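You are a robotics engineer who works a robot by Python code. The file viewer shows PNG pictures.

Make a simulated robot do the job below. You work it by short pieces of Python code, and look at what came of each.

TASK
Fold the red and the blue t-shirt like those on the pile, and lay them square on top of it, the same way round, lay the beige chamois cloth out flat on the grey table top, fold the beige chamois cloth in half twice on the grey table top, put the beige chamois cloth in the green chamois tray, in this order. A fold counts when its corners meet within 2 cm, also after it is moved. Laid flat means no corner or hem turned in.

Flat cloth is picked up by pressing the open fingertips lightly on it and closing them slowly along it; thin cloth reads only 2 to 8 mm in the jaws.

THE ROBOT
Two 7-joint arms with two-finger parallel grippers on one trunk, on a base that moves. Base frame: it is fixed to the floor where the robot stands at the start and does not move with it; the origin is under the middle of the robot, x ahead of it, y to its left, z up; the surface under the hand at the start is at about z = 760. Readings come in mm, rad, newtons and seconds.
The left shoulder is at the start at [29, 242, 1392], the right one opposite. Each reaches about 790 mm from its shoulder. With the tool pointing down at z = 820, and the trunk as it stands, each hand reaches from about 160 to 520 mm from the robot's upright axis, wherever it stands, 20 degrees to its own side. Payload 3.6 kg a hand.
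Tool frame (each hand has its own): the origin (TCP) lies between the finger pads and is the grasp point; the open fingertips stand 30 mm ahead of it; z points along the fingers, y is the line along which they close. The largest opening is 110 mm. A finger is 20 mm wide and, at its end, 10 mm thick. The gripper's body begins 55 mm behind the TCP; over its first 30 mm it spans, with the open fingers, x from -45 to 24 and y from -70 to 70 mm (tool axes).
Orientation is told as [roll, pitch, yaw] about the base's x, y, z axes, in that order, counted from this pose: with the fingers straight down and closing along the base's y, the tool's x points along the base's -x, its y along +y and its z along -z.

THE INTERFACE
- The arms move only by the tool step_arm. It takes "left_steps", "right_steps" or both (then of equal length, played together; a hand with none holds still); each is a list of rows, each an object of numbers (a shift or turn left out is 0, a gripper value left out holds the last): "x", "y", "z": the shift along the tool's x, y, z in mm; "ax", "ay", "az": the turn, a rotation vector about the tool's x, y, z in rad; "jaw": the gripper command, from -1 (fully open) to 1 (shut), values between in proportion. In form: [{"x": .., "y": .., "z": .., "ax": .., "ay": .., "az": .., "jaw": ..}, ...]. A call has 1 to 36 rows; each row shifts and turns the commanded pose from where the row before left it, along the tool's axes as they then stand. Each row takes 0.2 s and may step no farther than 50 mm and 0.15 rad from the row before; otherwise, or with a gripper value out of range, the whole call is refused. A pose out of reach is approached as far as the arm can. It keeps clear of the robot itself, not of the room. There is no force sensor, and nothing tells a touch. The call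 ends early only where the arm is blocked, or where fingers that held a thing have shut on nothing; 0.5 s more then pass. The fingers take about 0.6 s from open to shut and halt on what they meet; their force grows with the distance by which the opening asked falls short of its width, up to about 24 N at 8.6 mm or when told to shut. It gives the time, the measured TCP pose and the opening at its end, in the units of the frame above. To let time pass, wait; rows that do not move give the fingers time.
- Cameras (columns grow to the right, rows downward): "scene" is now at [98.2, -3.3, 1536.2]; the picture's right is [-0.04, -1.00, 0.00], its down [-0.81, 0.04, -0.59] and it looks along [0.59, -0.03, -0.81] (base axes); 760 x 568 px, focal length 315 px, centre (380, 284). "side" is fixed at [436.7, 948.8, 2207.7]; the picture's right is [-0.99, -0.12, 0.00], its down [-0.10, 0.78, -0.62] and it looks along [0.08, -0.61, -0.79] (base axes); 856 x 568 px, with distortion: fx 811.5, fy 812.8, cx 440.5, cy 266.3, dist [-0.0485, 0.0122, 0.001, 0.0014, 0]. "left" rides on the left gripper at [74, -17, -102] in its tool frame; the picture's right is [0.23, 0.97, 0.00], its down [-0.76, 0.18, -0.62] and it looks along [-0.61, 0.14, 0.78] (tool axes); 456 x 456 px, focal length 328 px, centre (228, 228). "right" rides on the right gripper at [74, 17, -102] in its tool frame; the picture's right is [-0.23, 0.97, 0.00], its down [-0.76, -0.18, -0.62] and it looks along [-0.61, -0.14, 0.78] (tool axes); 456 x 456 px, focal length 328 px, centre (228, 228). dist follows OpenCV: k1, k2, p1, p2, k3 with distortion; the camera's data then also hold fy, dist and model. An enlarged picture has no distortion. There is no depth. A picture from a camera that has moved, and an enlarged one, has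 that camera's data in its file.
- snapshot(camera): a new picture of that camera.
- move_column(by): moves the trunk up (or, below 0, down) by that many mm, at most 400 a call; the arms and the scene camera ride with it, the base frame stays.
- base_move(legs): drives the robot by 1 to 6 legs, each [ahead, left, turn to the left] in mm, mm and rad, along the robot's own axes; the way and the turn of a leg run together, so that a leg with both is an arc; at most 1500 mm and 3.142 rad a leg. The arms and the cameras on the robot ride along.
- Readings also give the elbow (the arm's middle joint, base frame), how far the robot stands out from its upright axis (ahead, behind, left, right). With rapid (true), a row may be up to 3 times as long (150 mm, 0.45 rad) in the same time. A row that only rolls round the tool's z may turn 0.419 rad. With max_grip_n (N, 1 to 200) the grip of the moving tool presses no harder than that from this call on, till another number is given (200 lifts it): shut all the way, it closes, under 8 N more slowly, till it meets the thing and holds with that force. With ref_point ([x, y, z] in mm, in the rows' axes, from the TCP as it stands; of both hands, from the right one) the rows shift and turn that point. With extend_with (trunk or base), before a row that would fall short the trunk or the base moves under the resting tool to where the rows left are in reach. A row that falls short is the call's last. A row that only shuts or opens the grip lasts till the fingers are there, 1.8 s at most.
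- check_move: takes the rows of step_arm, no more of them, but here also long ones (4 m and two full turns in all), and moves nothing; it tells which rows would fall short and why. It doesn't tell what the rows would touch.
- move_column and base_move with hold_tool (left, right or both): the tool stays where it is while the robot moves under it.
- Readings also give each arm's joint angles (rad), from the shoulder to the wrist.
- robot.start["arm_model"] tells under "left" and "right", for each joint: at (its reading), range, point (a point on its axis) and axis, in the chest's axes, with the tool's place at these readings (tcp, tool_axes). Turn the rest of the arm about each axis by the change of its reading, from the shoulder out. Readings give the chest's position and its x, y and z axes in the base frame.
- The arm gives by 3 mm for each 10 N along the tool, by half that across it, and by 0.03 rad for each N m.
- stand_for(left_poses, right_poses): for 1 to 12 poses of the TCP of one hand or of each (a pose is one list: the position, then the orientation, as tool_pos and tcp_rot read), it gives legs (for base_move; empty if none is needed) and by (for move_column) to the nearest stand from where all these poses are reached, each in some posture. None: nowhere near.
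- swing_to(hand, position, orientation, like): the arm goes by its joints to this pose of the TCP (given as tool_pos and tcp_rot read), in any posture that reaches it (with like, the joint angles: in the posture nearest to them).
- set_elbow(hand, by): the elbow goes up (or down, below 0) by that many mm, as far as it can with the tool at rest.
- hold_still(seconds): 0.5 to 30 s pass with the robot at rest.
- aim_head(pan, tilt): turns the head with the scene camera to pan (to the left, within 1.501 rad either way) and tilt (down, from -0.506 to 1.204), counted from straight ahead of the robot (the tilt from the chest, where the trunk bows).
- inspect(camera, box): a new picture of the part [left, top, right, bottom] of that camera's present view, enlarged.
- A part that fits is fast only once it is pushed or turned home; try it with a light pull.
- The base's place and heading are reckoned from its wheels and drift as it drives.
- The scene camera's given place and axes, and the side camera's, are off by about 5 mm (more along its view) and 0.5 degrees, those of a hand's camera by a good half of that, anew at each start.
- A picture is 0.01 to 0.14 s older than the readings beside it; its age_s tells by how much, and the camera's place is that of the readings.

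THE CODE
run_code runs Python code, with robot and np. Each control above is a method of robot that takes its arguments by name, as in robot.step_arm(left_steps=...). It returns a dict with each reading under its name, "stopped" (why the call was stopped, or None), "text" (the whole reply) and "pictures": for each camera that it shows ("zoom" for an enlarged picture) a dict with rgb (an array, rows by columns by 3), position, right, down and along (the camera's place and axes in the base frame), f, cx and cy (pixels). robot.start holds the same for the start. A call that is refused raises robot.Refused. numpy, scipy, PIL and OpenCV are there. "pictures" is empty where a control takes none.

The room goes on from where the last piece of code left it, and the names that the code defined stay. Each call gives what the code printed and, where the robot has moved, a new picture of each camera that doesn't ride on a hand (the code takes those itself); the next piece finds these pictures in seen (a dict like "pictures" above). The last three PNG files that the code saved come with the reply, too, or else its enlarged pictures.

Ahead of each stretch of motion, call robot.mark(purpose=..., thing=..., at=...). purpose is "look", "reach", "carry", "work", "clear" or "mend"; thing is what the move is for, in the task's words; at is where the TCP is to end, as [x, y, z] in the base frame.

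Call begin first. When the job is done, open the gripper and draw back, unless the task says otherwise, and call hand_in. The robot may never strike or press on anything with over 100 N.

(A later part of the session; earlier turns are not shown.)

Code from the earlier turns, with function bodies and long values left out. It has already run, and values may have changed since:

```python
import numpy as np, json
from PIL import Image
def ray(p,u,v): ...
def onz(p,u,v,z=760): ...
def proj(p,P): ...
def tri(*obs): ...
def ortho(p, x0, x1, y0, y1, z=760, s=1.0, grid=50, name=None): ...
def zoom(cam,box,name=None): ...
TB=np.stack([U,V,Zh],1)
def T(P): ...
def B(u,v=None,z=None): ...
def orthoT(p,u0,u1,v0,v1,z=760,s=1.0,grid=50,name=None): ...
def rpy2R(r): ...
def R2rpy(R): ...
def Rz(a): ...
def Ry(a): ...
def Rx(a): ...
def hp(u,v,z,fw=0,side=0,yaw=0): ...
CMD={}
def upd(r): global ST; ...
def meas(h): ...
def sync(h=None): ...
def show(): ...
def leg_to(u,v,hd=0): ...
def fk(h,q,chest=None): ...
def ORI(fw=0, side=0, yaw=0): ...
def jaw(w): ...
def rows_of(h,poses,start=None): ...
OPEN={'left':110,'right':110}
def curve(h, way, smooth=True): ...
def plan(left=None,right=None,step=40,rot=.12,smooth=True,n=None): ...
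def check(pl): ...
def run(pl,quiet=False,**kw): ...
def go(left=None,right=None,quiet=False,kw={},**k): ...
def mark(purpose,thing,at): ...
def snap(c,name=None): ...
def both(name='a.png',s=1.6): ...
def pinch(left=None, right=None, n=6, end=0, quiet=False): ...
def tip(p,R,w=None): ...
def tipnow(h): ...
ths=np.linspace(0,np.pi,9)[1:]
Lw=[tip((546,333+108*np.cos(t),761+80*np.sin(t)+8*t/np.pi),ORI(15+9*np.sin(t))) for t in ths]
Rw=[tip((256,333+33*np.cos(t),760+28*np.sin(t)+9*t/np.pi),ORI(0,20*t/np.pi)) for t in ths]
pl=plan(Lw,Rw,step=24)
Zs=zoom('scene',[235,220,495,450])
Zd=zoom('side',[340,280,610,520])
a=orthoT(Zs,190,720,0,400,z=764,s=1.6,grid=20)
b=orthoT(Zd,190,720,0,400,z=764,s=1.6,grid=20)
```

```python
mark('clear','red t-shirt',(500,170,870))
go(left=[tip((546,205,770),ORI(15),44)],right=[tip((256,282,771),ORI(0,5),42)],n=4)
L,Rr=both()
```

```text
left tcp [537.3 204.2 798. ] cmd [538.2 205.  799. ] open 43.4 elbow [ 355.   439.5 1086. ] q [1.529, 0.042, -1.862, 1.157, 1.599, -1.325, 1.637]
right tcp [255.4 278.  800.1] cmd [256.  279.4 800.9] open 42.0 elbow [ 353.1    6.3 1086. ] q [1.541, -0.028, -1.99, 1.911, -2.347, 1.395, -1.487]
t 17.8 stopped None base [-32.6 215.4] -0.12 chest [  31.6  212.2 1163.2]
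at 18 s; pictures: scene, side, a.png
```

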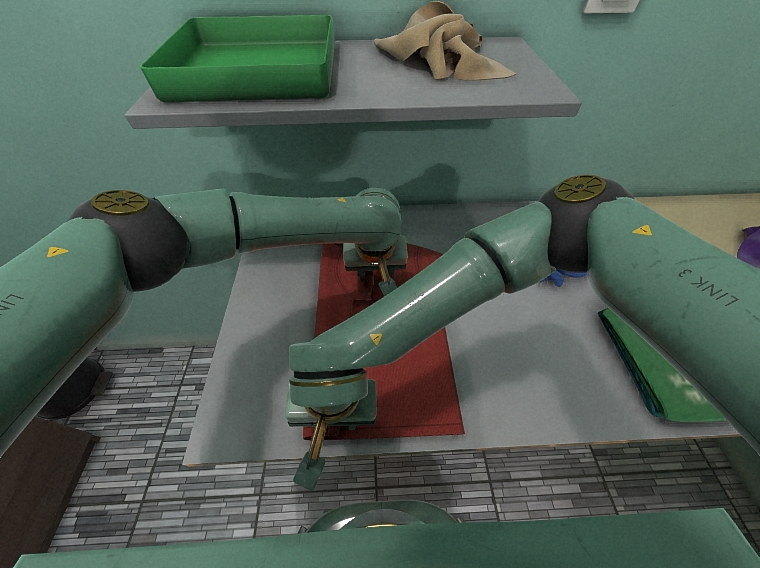

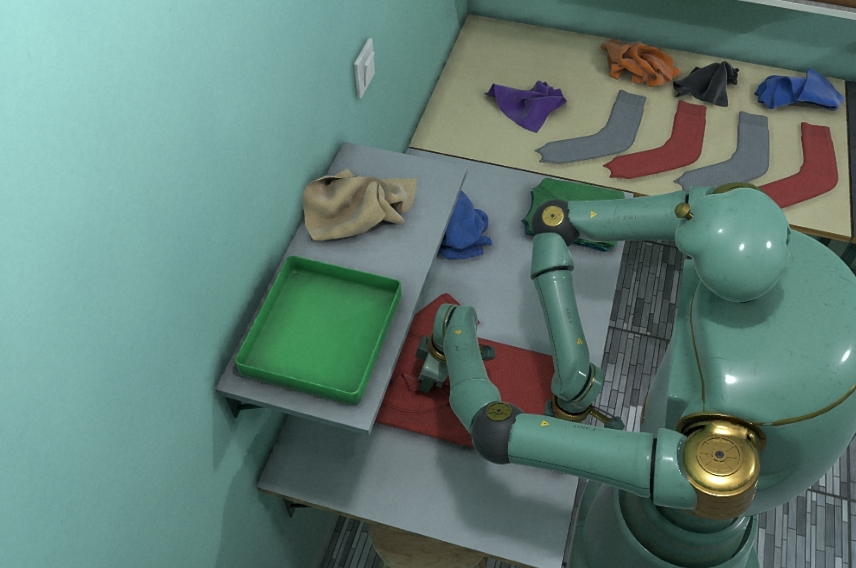

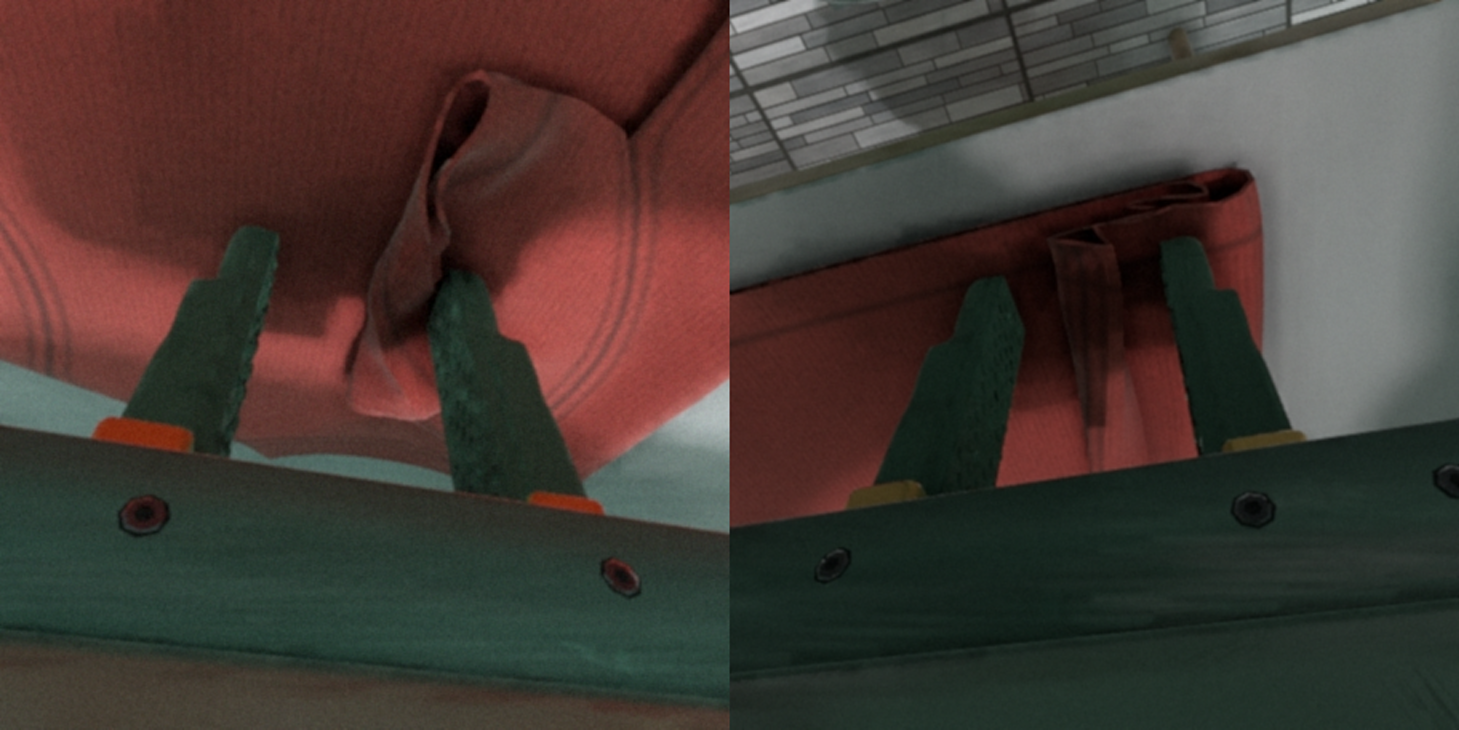

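```python
go(left=[tip((546,195,766.5),ORI(15),44),tip((546,150,766),ORI(15),44)],right=[tip((252,272,767),ORI(0,0),42),tip((250,232,766),ORI(0,0),42)],step=14)
L,Rr=both()
```

```text
left tcp [536.8 148.8 794.5] cmd [538.2 150.  795. ] open 43.8 elbow [ 343.9  380.2 1077. ] q [1.497, -0.15, -1.859, 0.927, 1.639, -1.33, 1.593]
right tcp [249.6 231.4 795.2] cmd [250. 232. 796.] open 42.0 elbow [ 357.   -13.5 1096. ] q [1.581, 0.031, -2.051, 2.009, -2.347, 1.433, -1.468]
t 19.1 stopped None base [-32.6 215.4] -0.12 chest [  31.9  212.  1162.5]
at 19 s; pictures: scene, side, a.png
```

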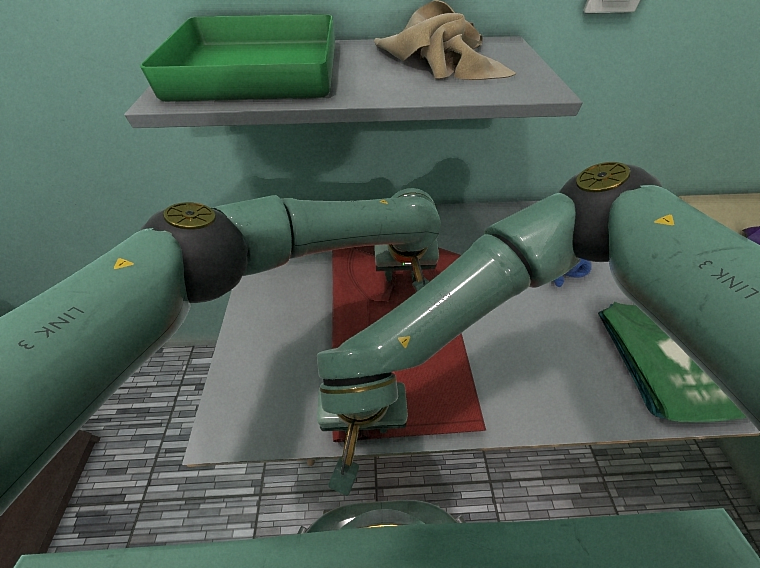

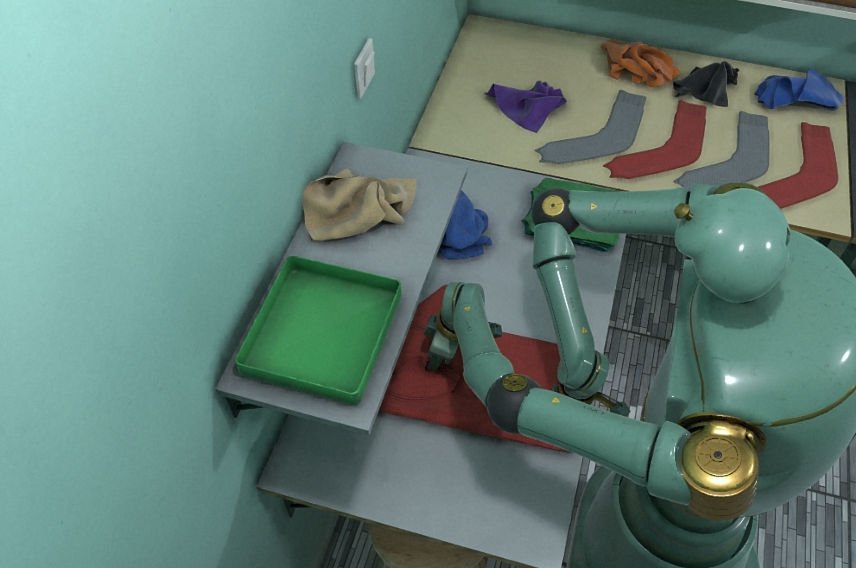

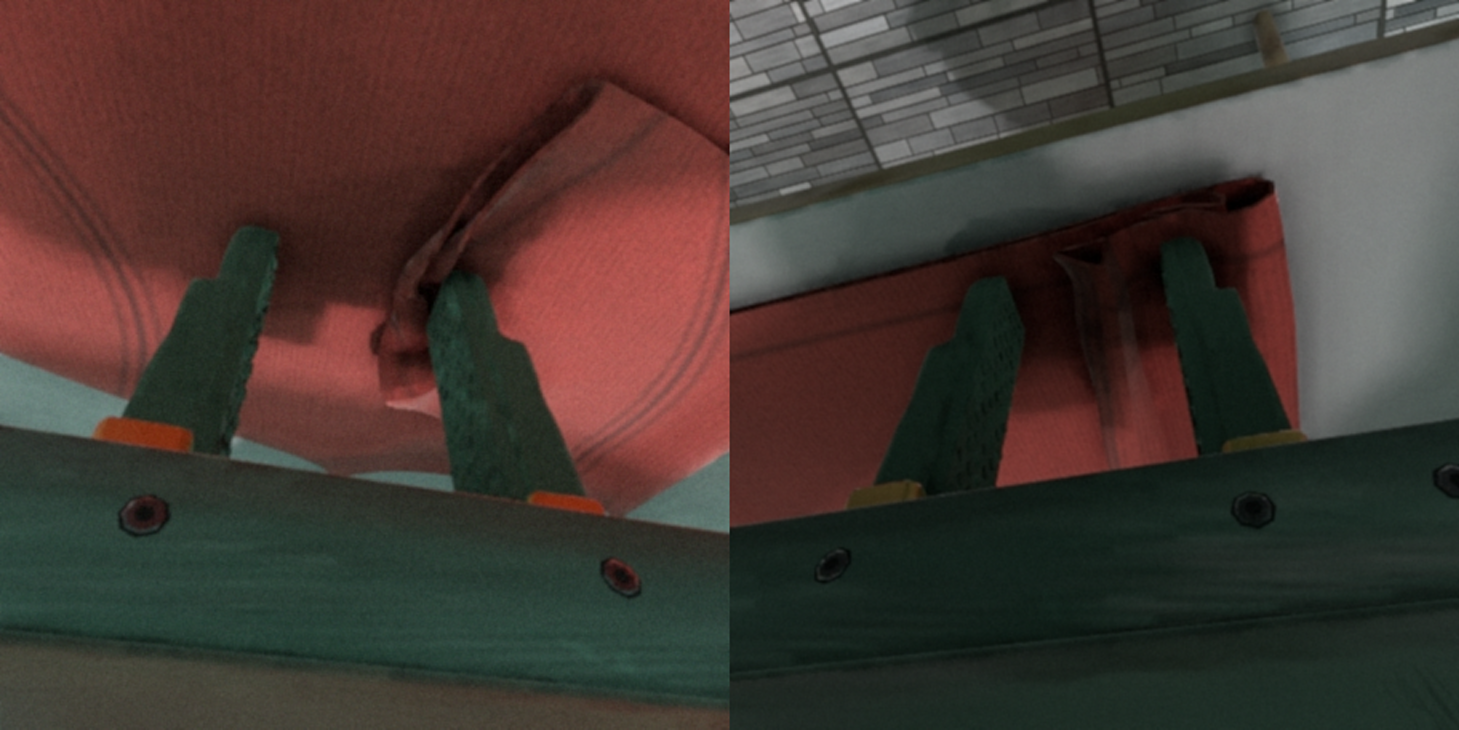

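```python
mark('clear','red t-shirt',(400,330,900))
go(left=[tip((540,155,800),ORI(18),40),((400,350,900),ORI(5),36)],right=[tip((252,228,800),ORI(0,0),40),((400,-50,900),ORI(10),36)],step=[25,45])
def top(u0=190,u1=720,v0=-100,v1=400,z=764,s=1.5,grid=20,name='a.png',cams=('scene','side')):
    ims=[];ps=[]
    for c in cams:
        p=snap(c);uv=proj(p,[B(u,v,z) for u in(u0,u1) for v in(v0,v1)])
        H,W=p['rgb'].shape[:2]
        box=[max(0,uv[:,0].min()),max(0,uv[:,1].min()),min(W,uv[:,0].max()),min(H,uv[:,1].max())]
        try: p=zoom(c,box)
        except Exception as e: print(e)
        ims.append(orthoT(p,u0,u1,v0,v1,z=z,s=s,grid=grid));ps.append(p)
    Image.fromarray(np.hstack(ims)).save(name);return ps
ps=top()
Image.fromarray(ps[0]['rgb']).save('b.png')
L,Rr=both('c.png')
```

```text
!! t: 20.8
left_tool_pos: [543.3, 77.2, 834.6]
left_tcp_rot: [-0.002, -0.302, -0.15]
left_opening: 40.6
left_joint angles: [1.602, -0.052, -1.866, 1.182, 1.63, -1.388, 1.763]
left_elbow: [413.9, 351.0, 1107.3]
right_tool_pos: [281.8, 187.5, 826.3]
right_tcp_rot: [0.0, 0.003, -0.148]
right_opening: 39.2
right_joint angles: [1.246, 0.164, -1.672, 2.075, -2.761, 2.028, -1.906]
right_elbow: [313.0, -100.1, 1007.8]
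right hand out of reach, approached as far as the arm can: row 3 (row 3: the arm would meet the robot's body; short by 11.0 mm and 0.017 rad)
left joints allow a turn about the tool's z of: [4.712, -1.222]
right joints allow a turn about the tool's z of: [4.887, 0.0]
trunk travel left (down, up): [-276.0, 487.0]
robot x, y, heading: [0.2, 217.8, -0.155]
stands out: [580.0, 300.0, 300.0, 330.0]
chest position: [63.5, 204.9, 1162.1]
chest axes: [[0.9741, -0.1482, -0.171], [0.1504, 0.9886, 0.0], [0.1691, -0.0257, 0.9853]]
head pan, tilt: [-0.044, 0.937]
left tcp [525.5 158.  834.6] cmd [400. 350. 900.] open 40.6 elbow [ 356.4  409.3 1107.3] q [1.602, -0.052, -1.866, 1.182, 1.63, -1.388, 1.763]
right tcp [250.4 227.7 826.3] cmd [400. -50. 900.] open 39.2 elbow [ 324.5  -51.9 1007.8] q [1.246, 0.164, -1.672, 2.075, -2.761, 2.028, -1.906]
t 20.8 stopped None base [-32.6 215.4] -0.23 chest [  32.   212.1 1162.1]
at 21 s; pictures: scene, side, a.png, b.png, c.png
```

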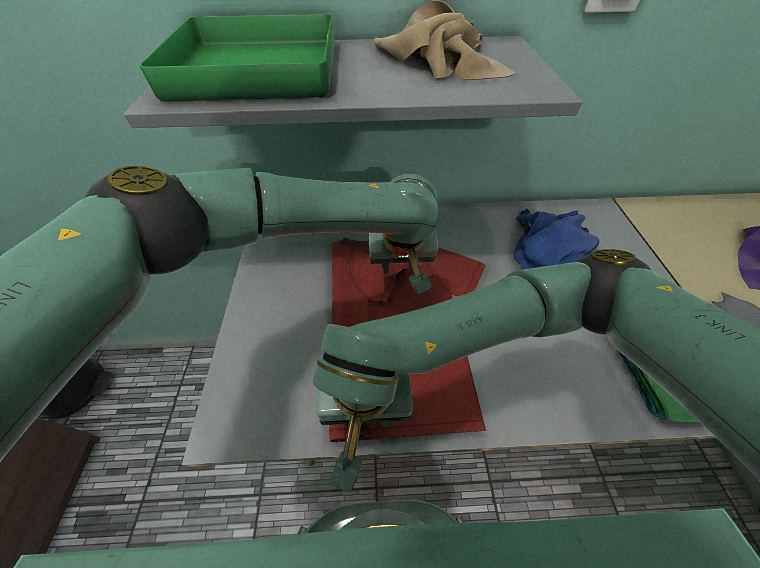

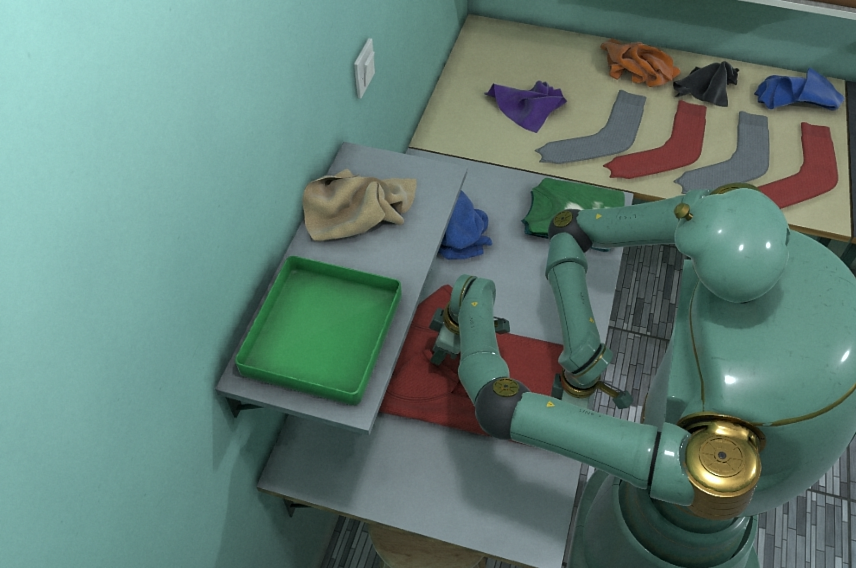

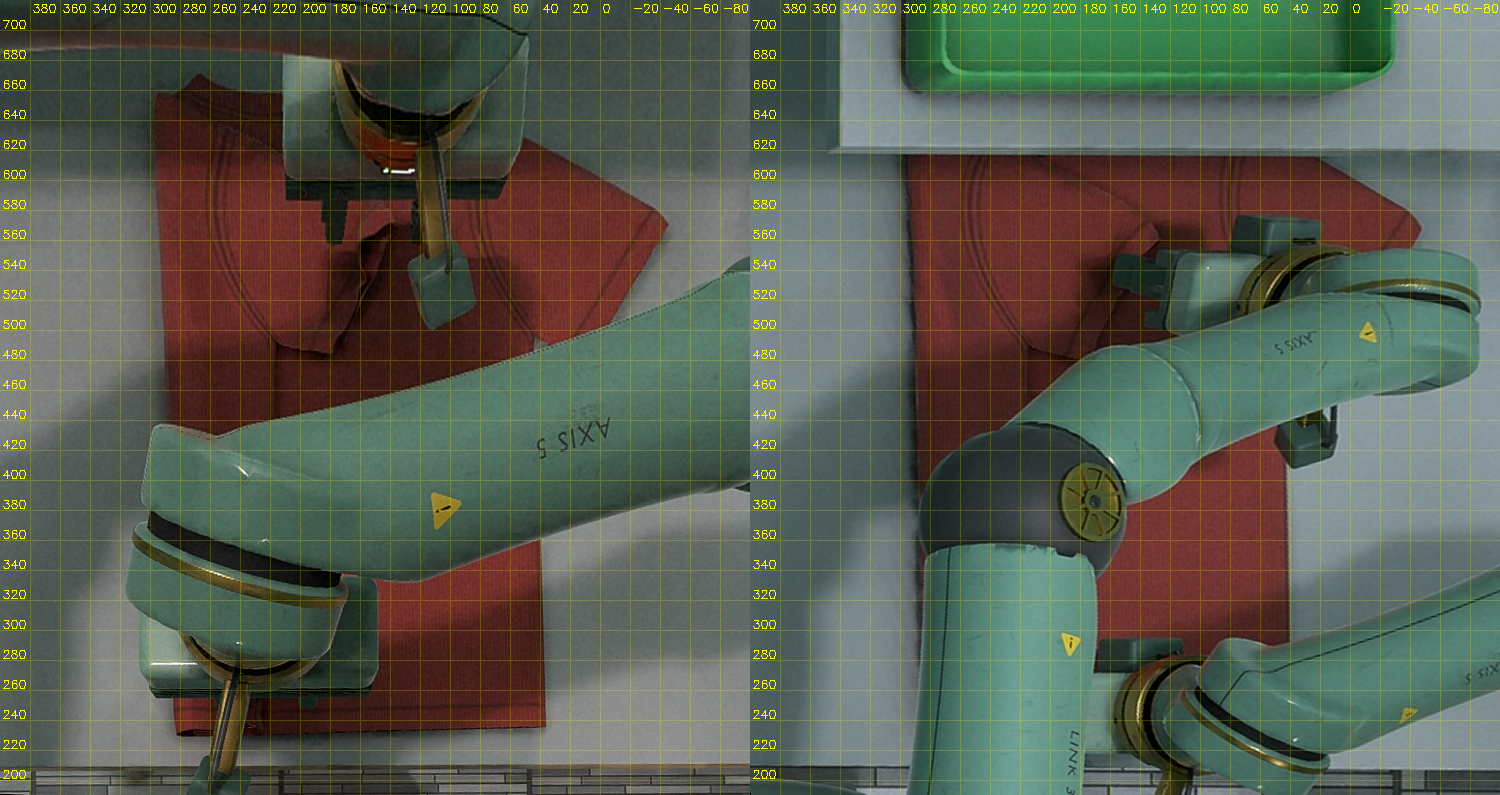

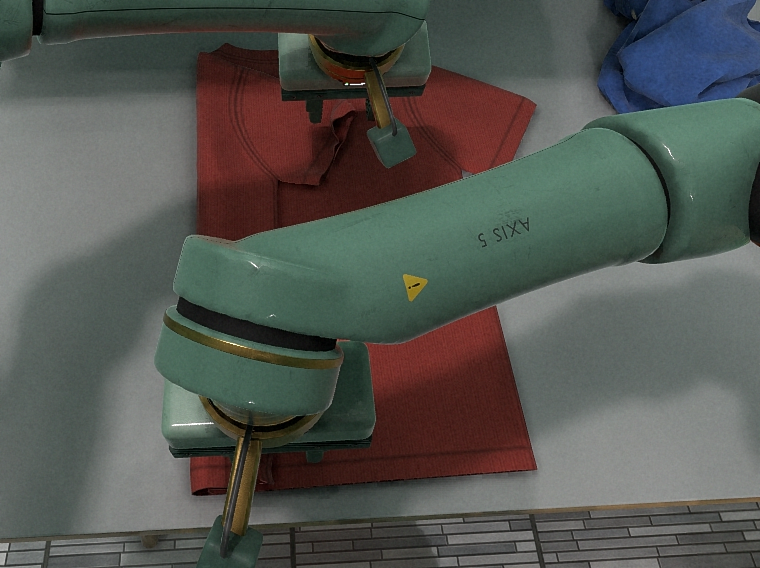

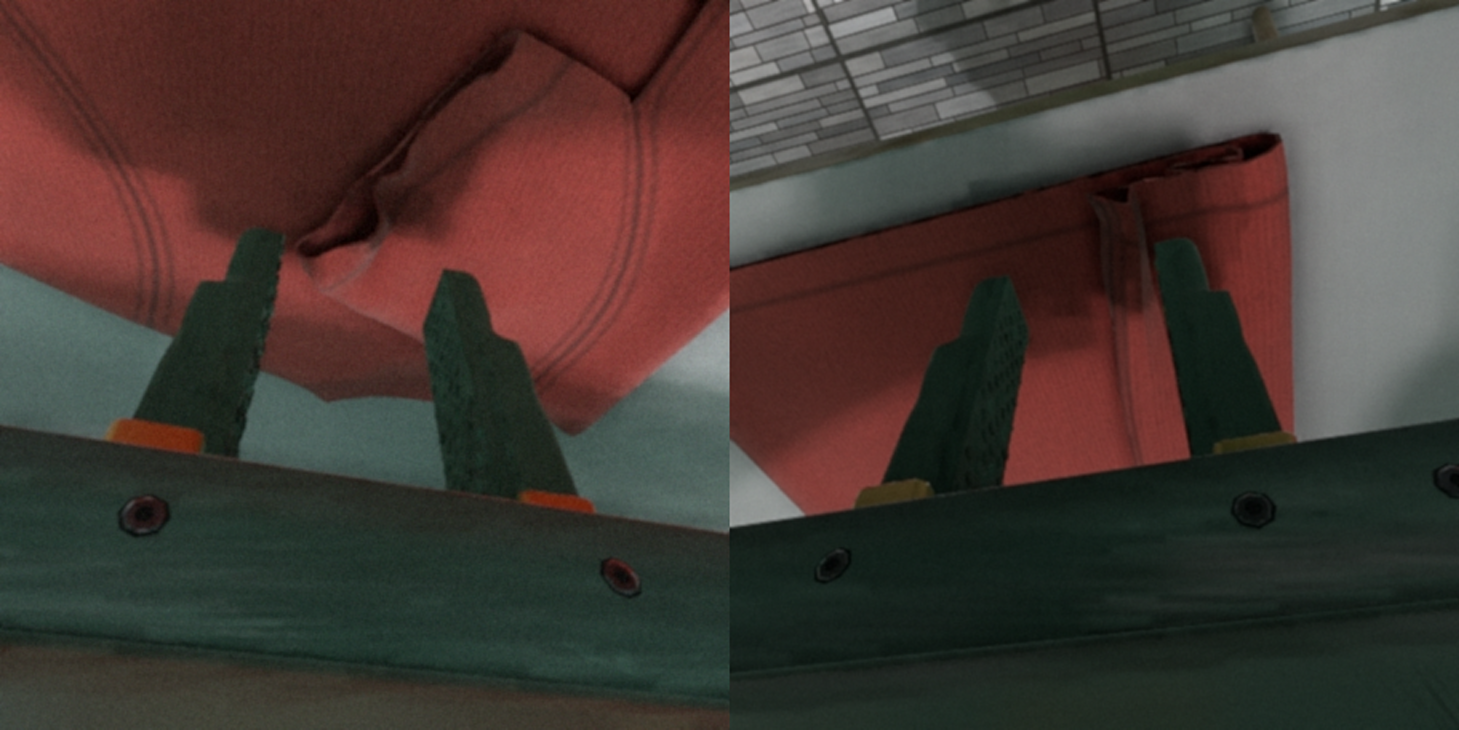

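```python
sync();OPEN.update(left=40,right=40)
def check(pl,verbose=True):
    t=robot.check_move(**{h+'_steps':rows_of(h,p[:36]) for h,p in pl.items()})['text']
    ok=t.strip().startswith('every row is in reach')
    if verbose or not ok: print('check(%d rows):'%len(next(iter(pl.values()))),t)
    return ok
def go(left=None,right=None,quiet=False,kw={},**k):
    pl=plan(left,right,**k)
    if not check(pl,False): raise RuntimeError('not run')
    if not run(pl,quiet,**kw): raise RuntimeError('fell short')
    return True
mark('reach','red t-shirt',(540,-8,792))
go(left=[((500,230,865),ORI(15),38),((400,230,875),ORI(5),36),((310,130,850),ORI(0),34),((260,58,815),ORI(0),34)],
   right=[((285,130,850),ORI(0),38),((380,0,870),ORI(8),36),((480,-15,850),ORI(15),36),((538,-12,815),ORI(15),36)],step=42)
L,Rr=both()
a=orthoT(L,180,360,-30,150,z=762,s=4,grid=20);b=orthoT(Rr,460,640,-90,90,z=762,s=4,grid=20)
Image.fromarray(np.hstack([a,b])).save('b.png')
ps=top(name='c.png')
```

```text
check(12 rows): right hand would fall short: row 1 (row 1: the arm would meet the robot's body; short by 42.0 mm and 0.0 rad; another posture of the arm reaches the last pose; with extend_with the robot looks for a place from which the rows are in reach)
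Traceback (most recent call last):
  File "code17", line 14, in <module>
    go(left=[((500,230,865),ORI(15),38),((400,230,875),ORI(5),36),((310,130,850),ORI(0),34),((260,58,815),ORI(0),34)],
    ~~^^^^^^^^^^^^^^^^^^^^^^^^^^^^^^^^^^^^^^^^^^^^^^^^^^^^^^^^^^^^^^^^^^^^^^^^^^^^^^^^^^^^^^^^^^^^^^^^^^^^^^^^^^^^^^^^
  File "code17", line 10, in go
    if not check(pl,False): raise RuntimeError('not run')
                            ^^^^^^^^^^^^^^^^^^^^^^^^^^^^^
RuntimeError: not run
at 21 s; pictures: scene, side
```

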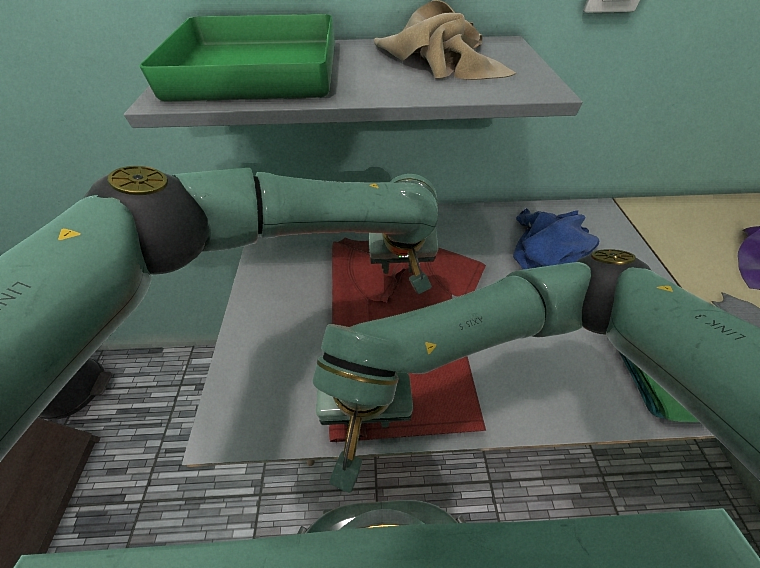

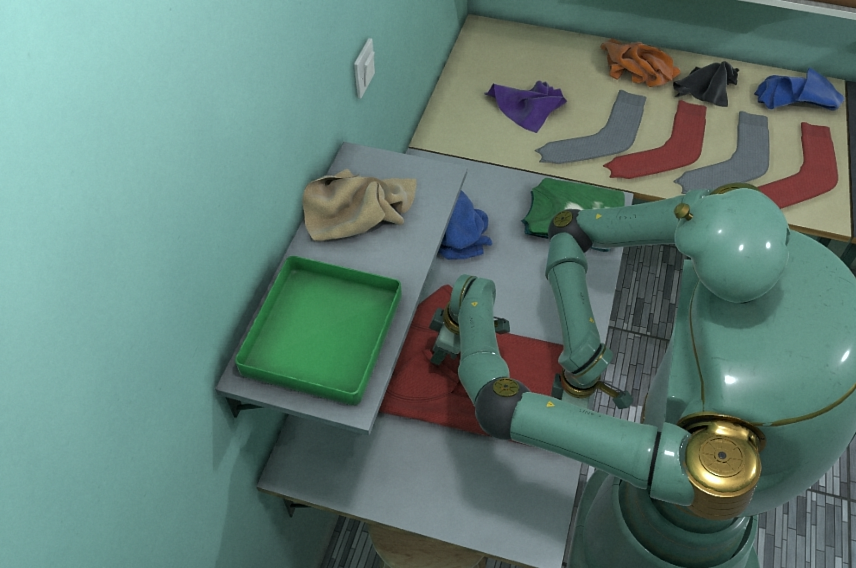

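```python
Lw=[((520,185,850),ORI(17),38),((480,260,870),ORI(12),38),((400,260,875),ORI(5),36),((320,140,850),ORI(0),34),((260,58,815),ORI(0),34)]
Rw=[((290,212,824),ORI(0),38),((320,100,845),ORI(0),38),((390,0,870),ORI(8),36),((480,-15,850),ORI(15),36),((538,-12,815),ORI(15),36)]
go(Lw,Rw,step=42)
L,Rr=both()
a=orthoT(L,180,360,-30,150,z=762,s=4,grid=20);b=orthoT(Rr,460,640,-90,90,z=762,s=4,grid=20)
Image.fromarray(np.hstack([a,b])).save('b.png')
ps=top(name='c.png')
```

```text
left tcp [260.1  57.5 816.3] cmd [260.  58. 815.] open 34.6 elbow [ 329.4  323.1 1100. ] q [1.571, -0.344, -1.941, 1.531, 1.852, -1.487, 2.356]
right tcp [537.2 -12.7 816. ] cmd [538. -12. 815.] open 36.0 elbow [ 296.1 -211.  1088.2] q [1.471, 0.712, -1.686, 1.574, -2.386, 1.333, -2.525]
t 25.1 stopped None base [-32.6 215.4] -0.12 chest [  32.   211.8 1162.3]
at 25 s; pictures: scene, side, a.png, b.png, c.png
```

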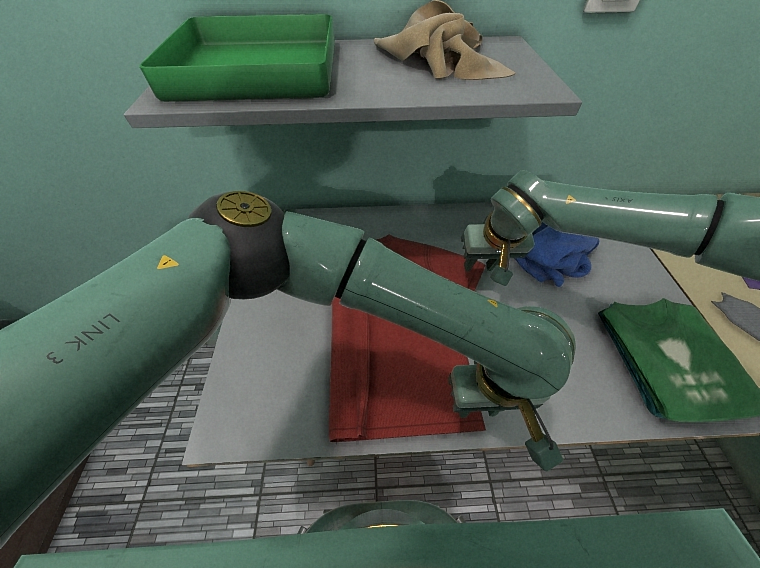

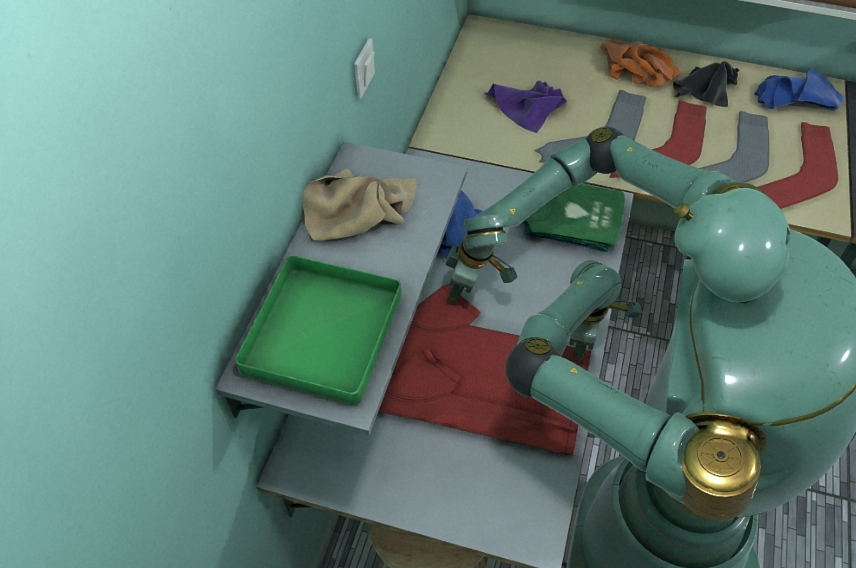

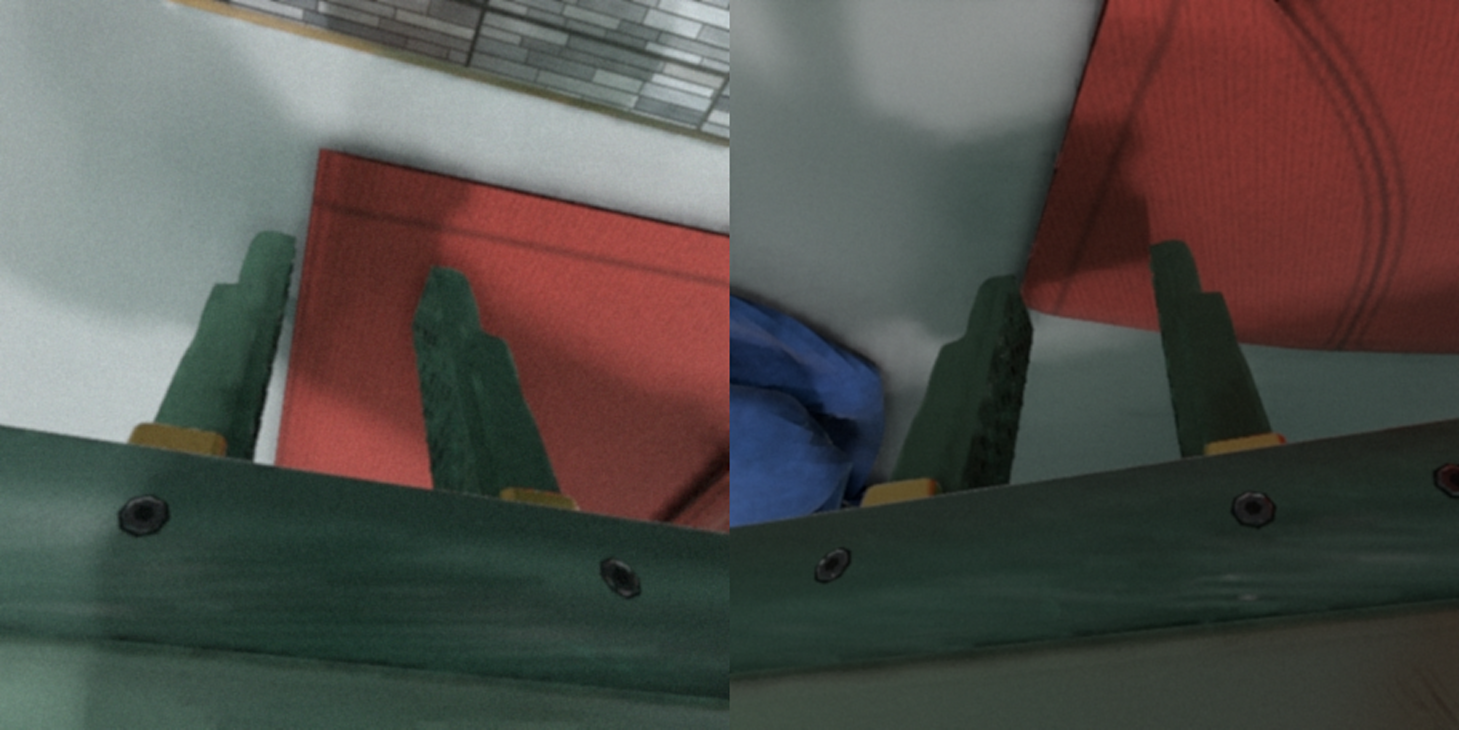

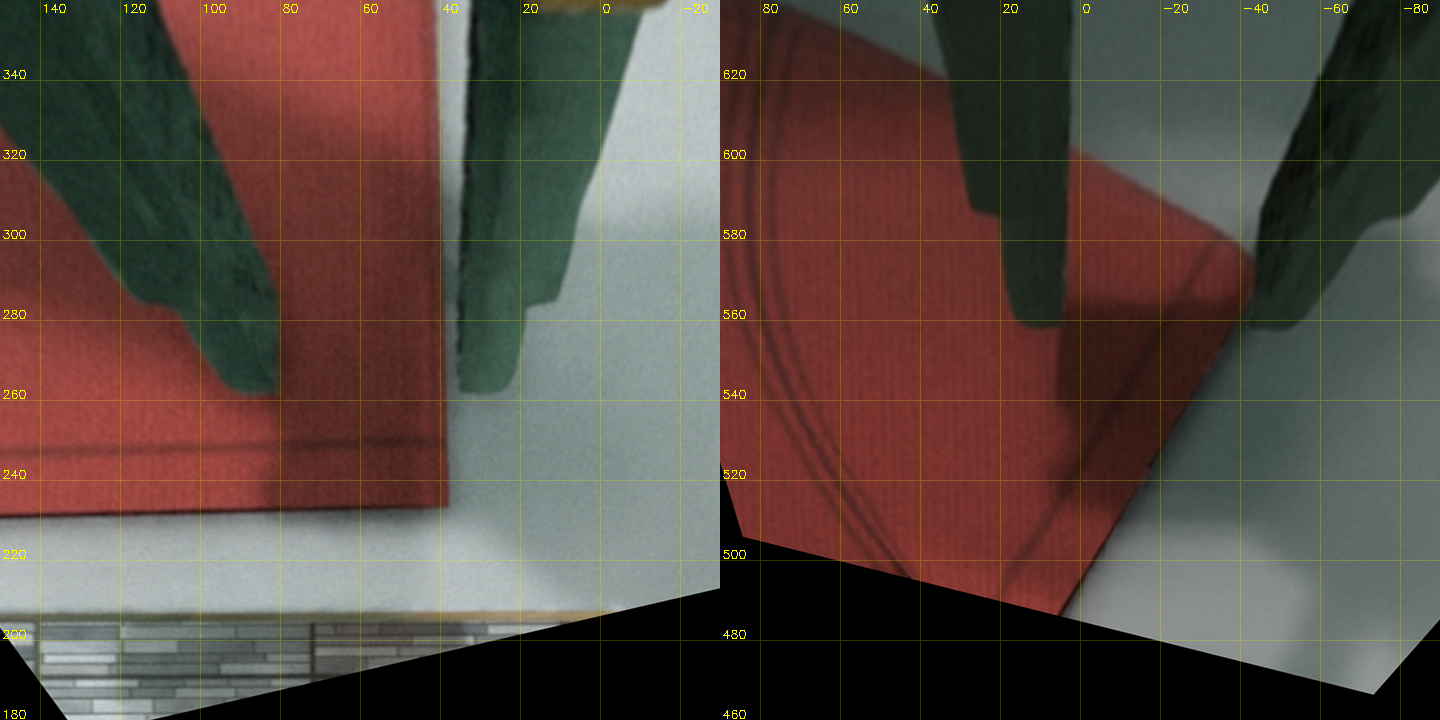

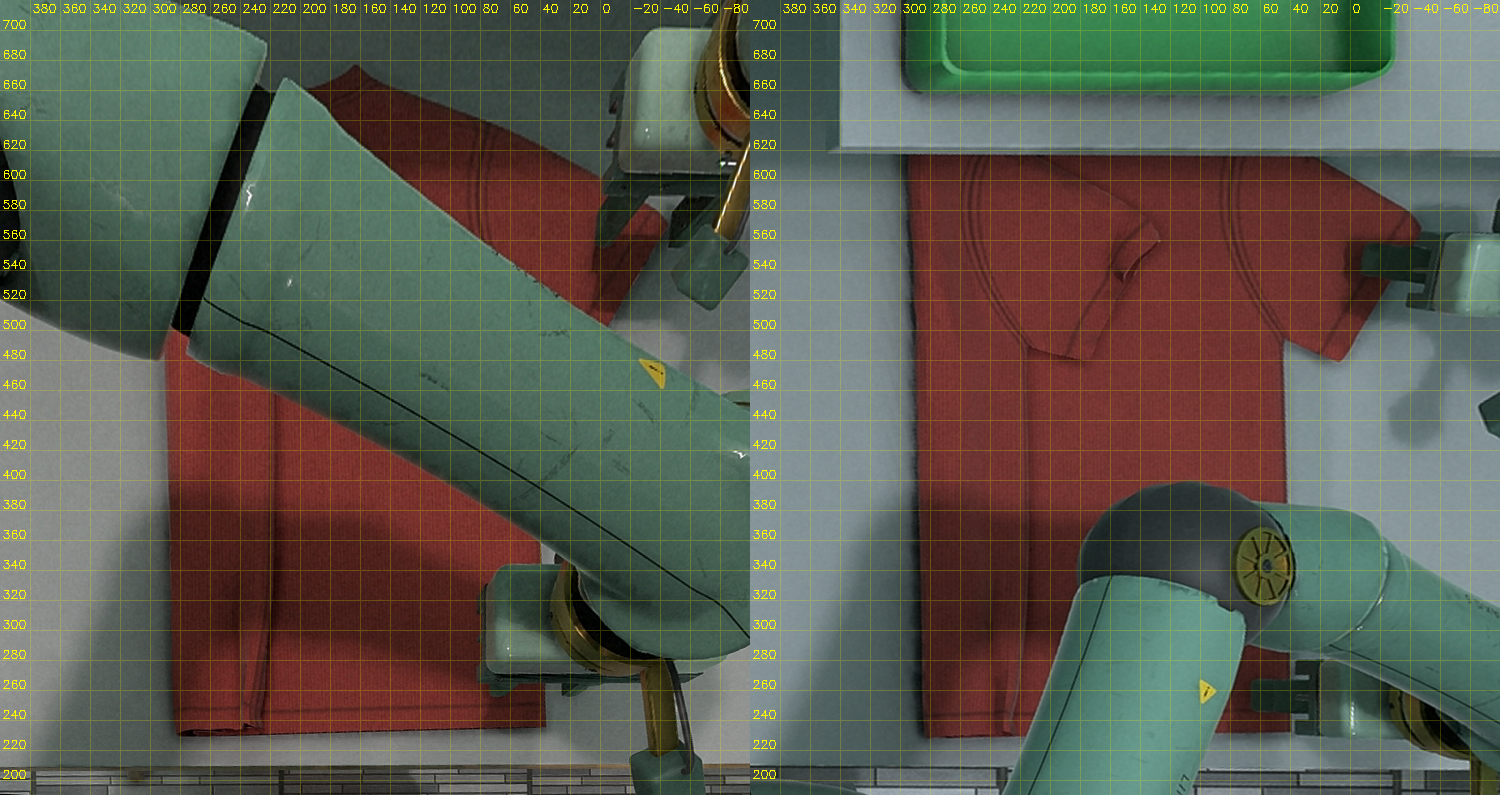

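```python
go(left=[((256,51.5,797),None,32),((256,51.5,788.5),None,32)],right=[((540,-18.5,797),None,35),((540,-18.5,789),None,35)],step=[10,5])
pinch(left=(256,65.5,788.5),right=(540,-3.5,789))
L,Rr=both()
```

```text
left tcp [256.2  50.7 790.9] cmd [256.   51.5 788.5] open 31.5 elbow [ 318.2  321.5 1063. ] q [1.433, -0.347, -1.918, 1.461, 1.765, -1.559, 2.351]
right tcp [539.4 -19.6 790. ] cmd [540.  -18.5 789. ] open 36.0 elbow [ 294.6 -208.  1074. ] q [1.421, 0.698, -1.686, 1.515, -2.389, 1.271, -2.531]
t 26.4 stopped None base [-32.6 215.4] -0.12 chest [  32.   211.8 1162. ]
left tcp [256.1  64.7 790.9] cmd [256.   65.5 788.5] open 3.5 elbow [ 324.7  333.5 1064.2] q [1.445, -0.305, -1.925, 1.527, 1.749, -1.552, 2.375]
right tcp [538.2  -4.8 790.2] cmd [540.   -3.5 789. ] open 1.8 elbow [ 299.4 -200.2 1072.9] q [1.422, 0.667, -1.691, 1.515, -2.402, 1.286, -2.505]
t 28.1 stopped None base [-32.6 215.4] -0.12 chest [  31.9  211.8 1162. ]
at 28 s; pictures: scene, side, a.png
```

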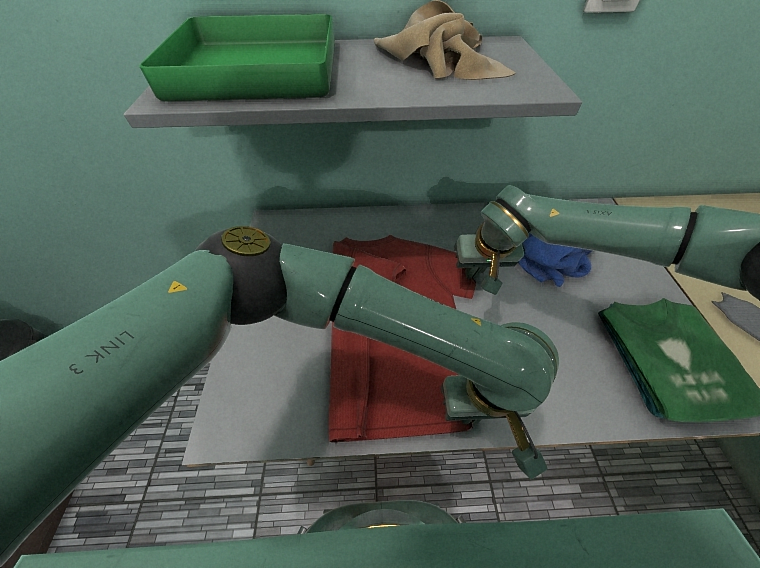

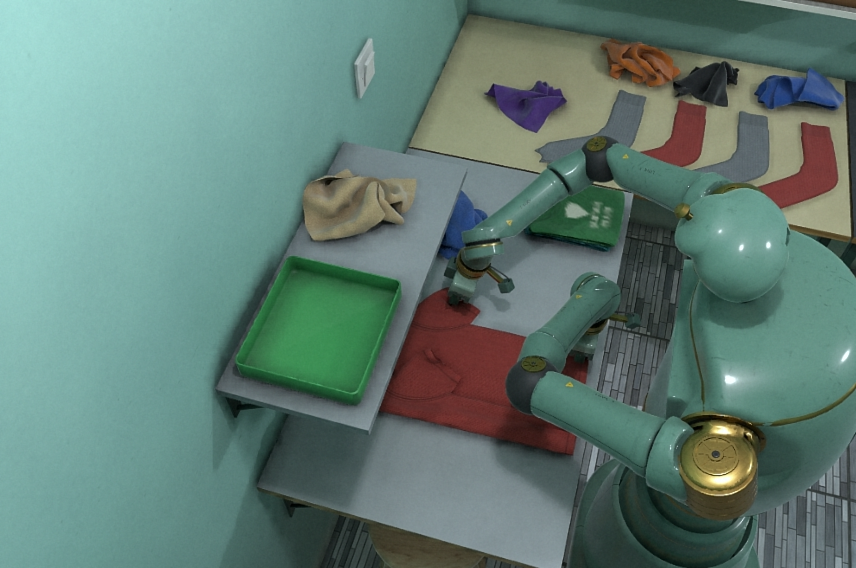

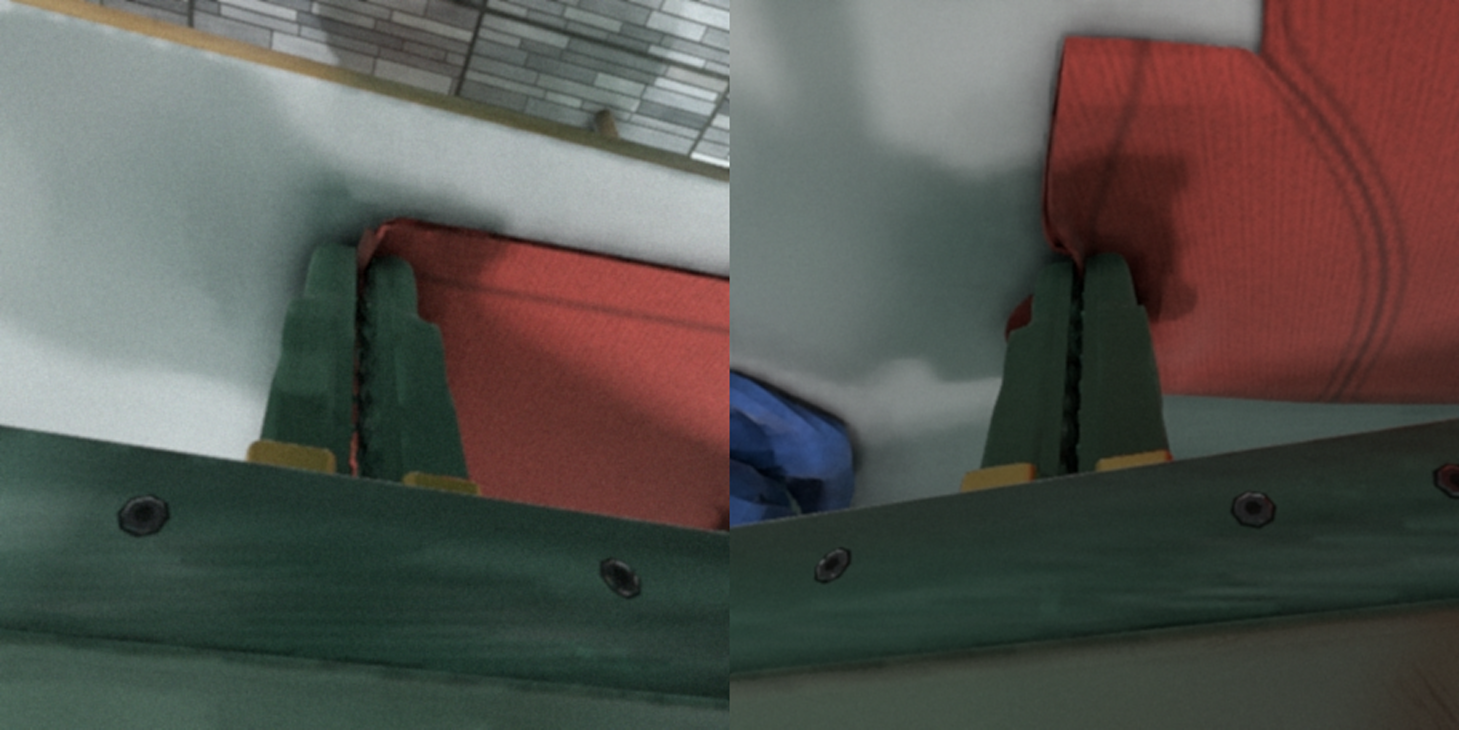

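```python
ths=np.linspace(0,np.pi,9)[1:]
Rw=[tip((547.8-5*t/np.pi,114.5-118*np.cos(t),761+82*np.sin(t)+13*t/np.pi),ORI(15+9*np.sin(t))) for t in ths]
Lw=[tip((256,106-40.5*np.cos(t),760+30*np.sin(t)+10*t/np.pi),ORI(0,-20*t/np.pi)) for t in ths]
mark('work','red t-shirt',Rw[-1][0])
go(Lw,Rw,step=24)
L,Rr=both()
ps=top(name='c.png')
a=zoom('left',[170,90,300,220])['rgb'];b=zoom('right',[130,70,300,240])['rgb'];Image.fromarray(np.hstack([a,b])).save('b.png')
```

```text
left tcp [256.4 156.  799.6] cmd [256.  156.8 798.2] open 3.1 elbow [ 337.8  491.5 1039. ] q [1.374, 0.209, -1.894, 2.059, 1.281, -1.288, 2.353]
right tcp [535.7 231.5 803.6] cmd [535.  232.5 803. ] open 1.8 elbow [ 349.7  -10.5 1067.1] q [1.457, 0.033, -1.724, 1.148, -2.445, 1.443, -2.309]
t 32.1 stopped None base [-32.6 215.4] -0.12 chest [  32.   212.1 1162.4]
at 32 s; pictures: scene, side, a.png, c.png, b.png
```

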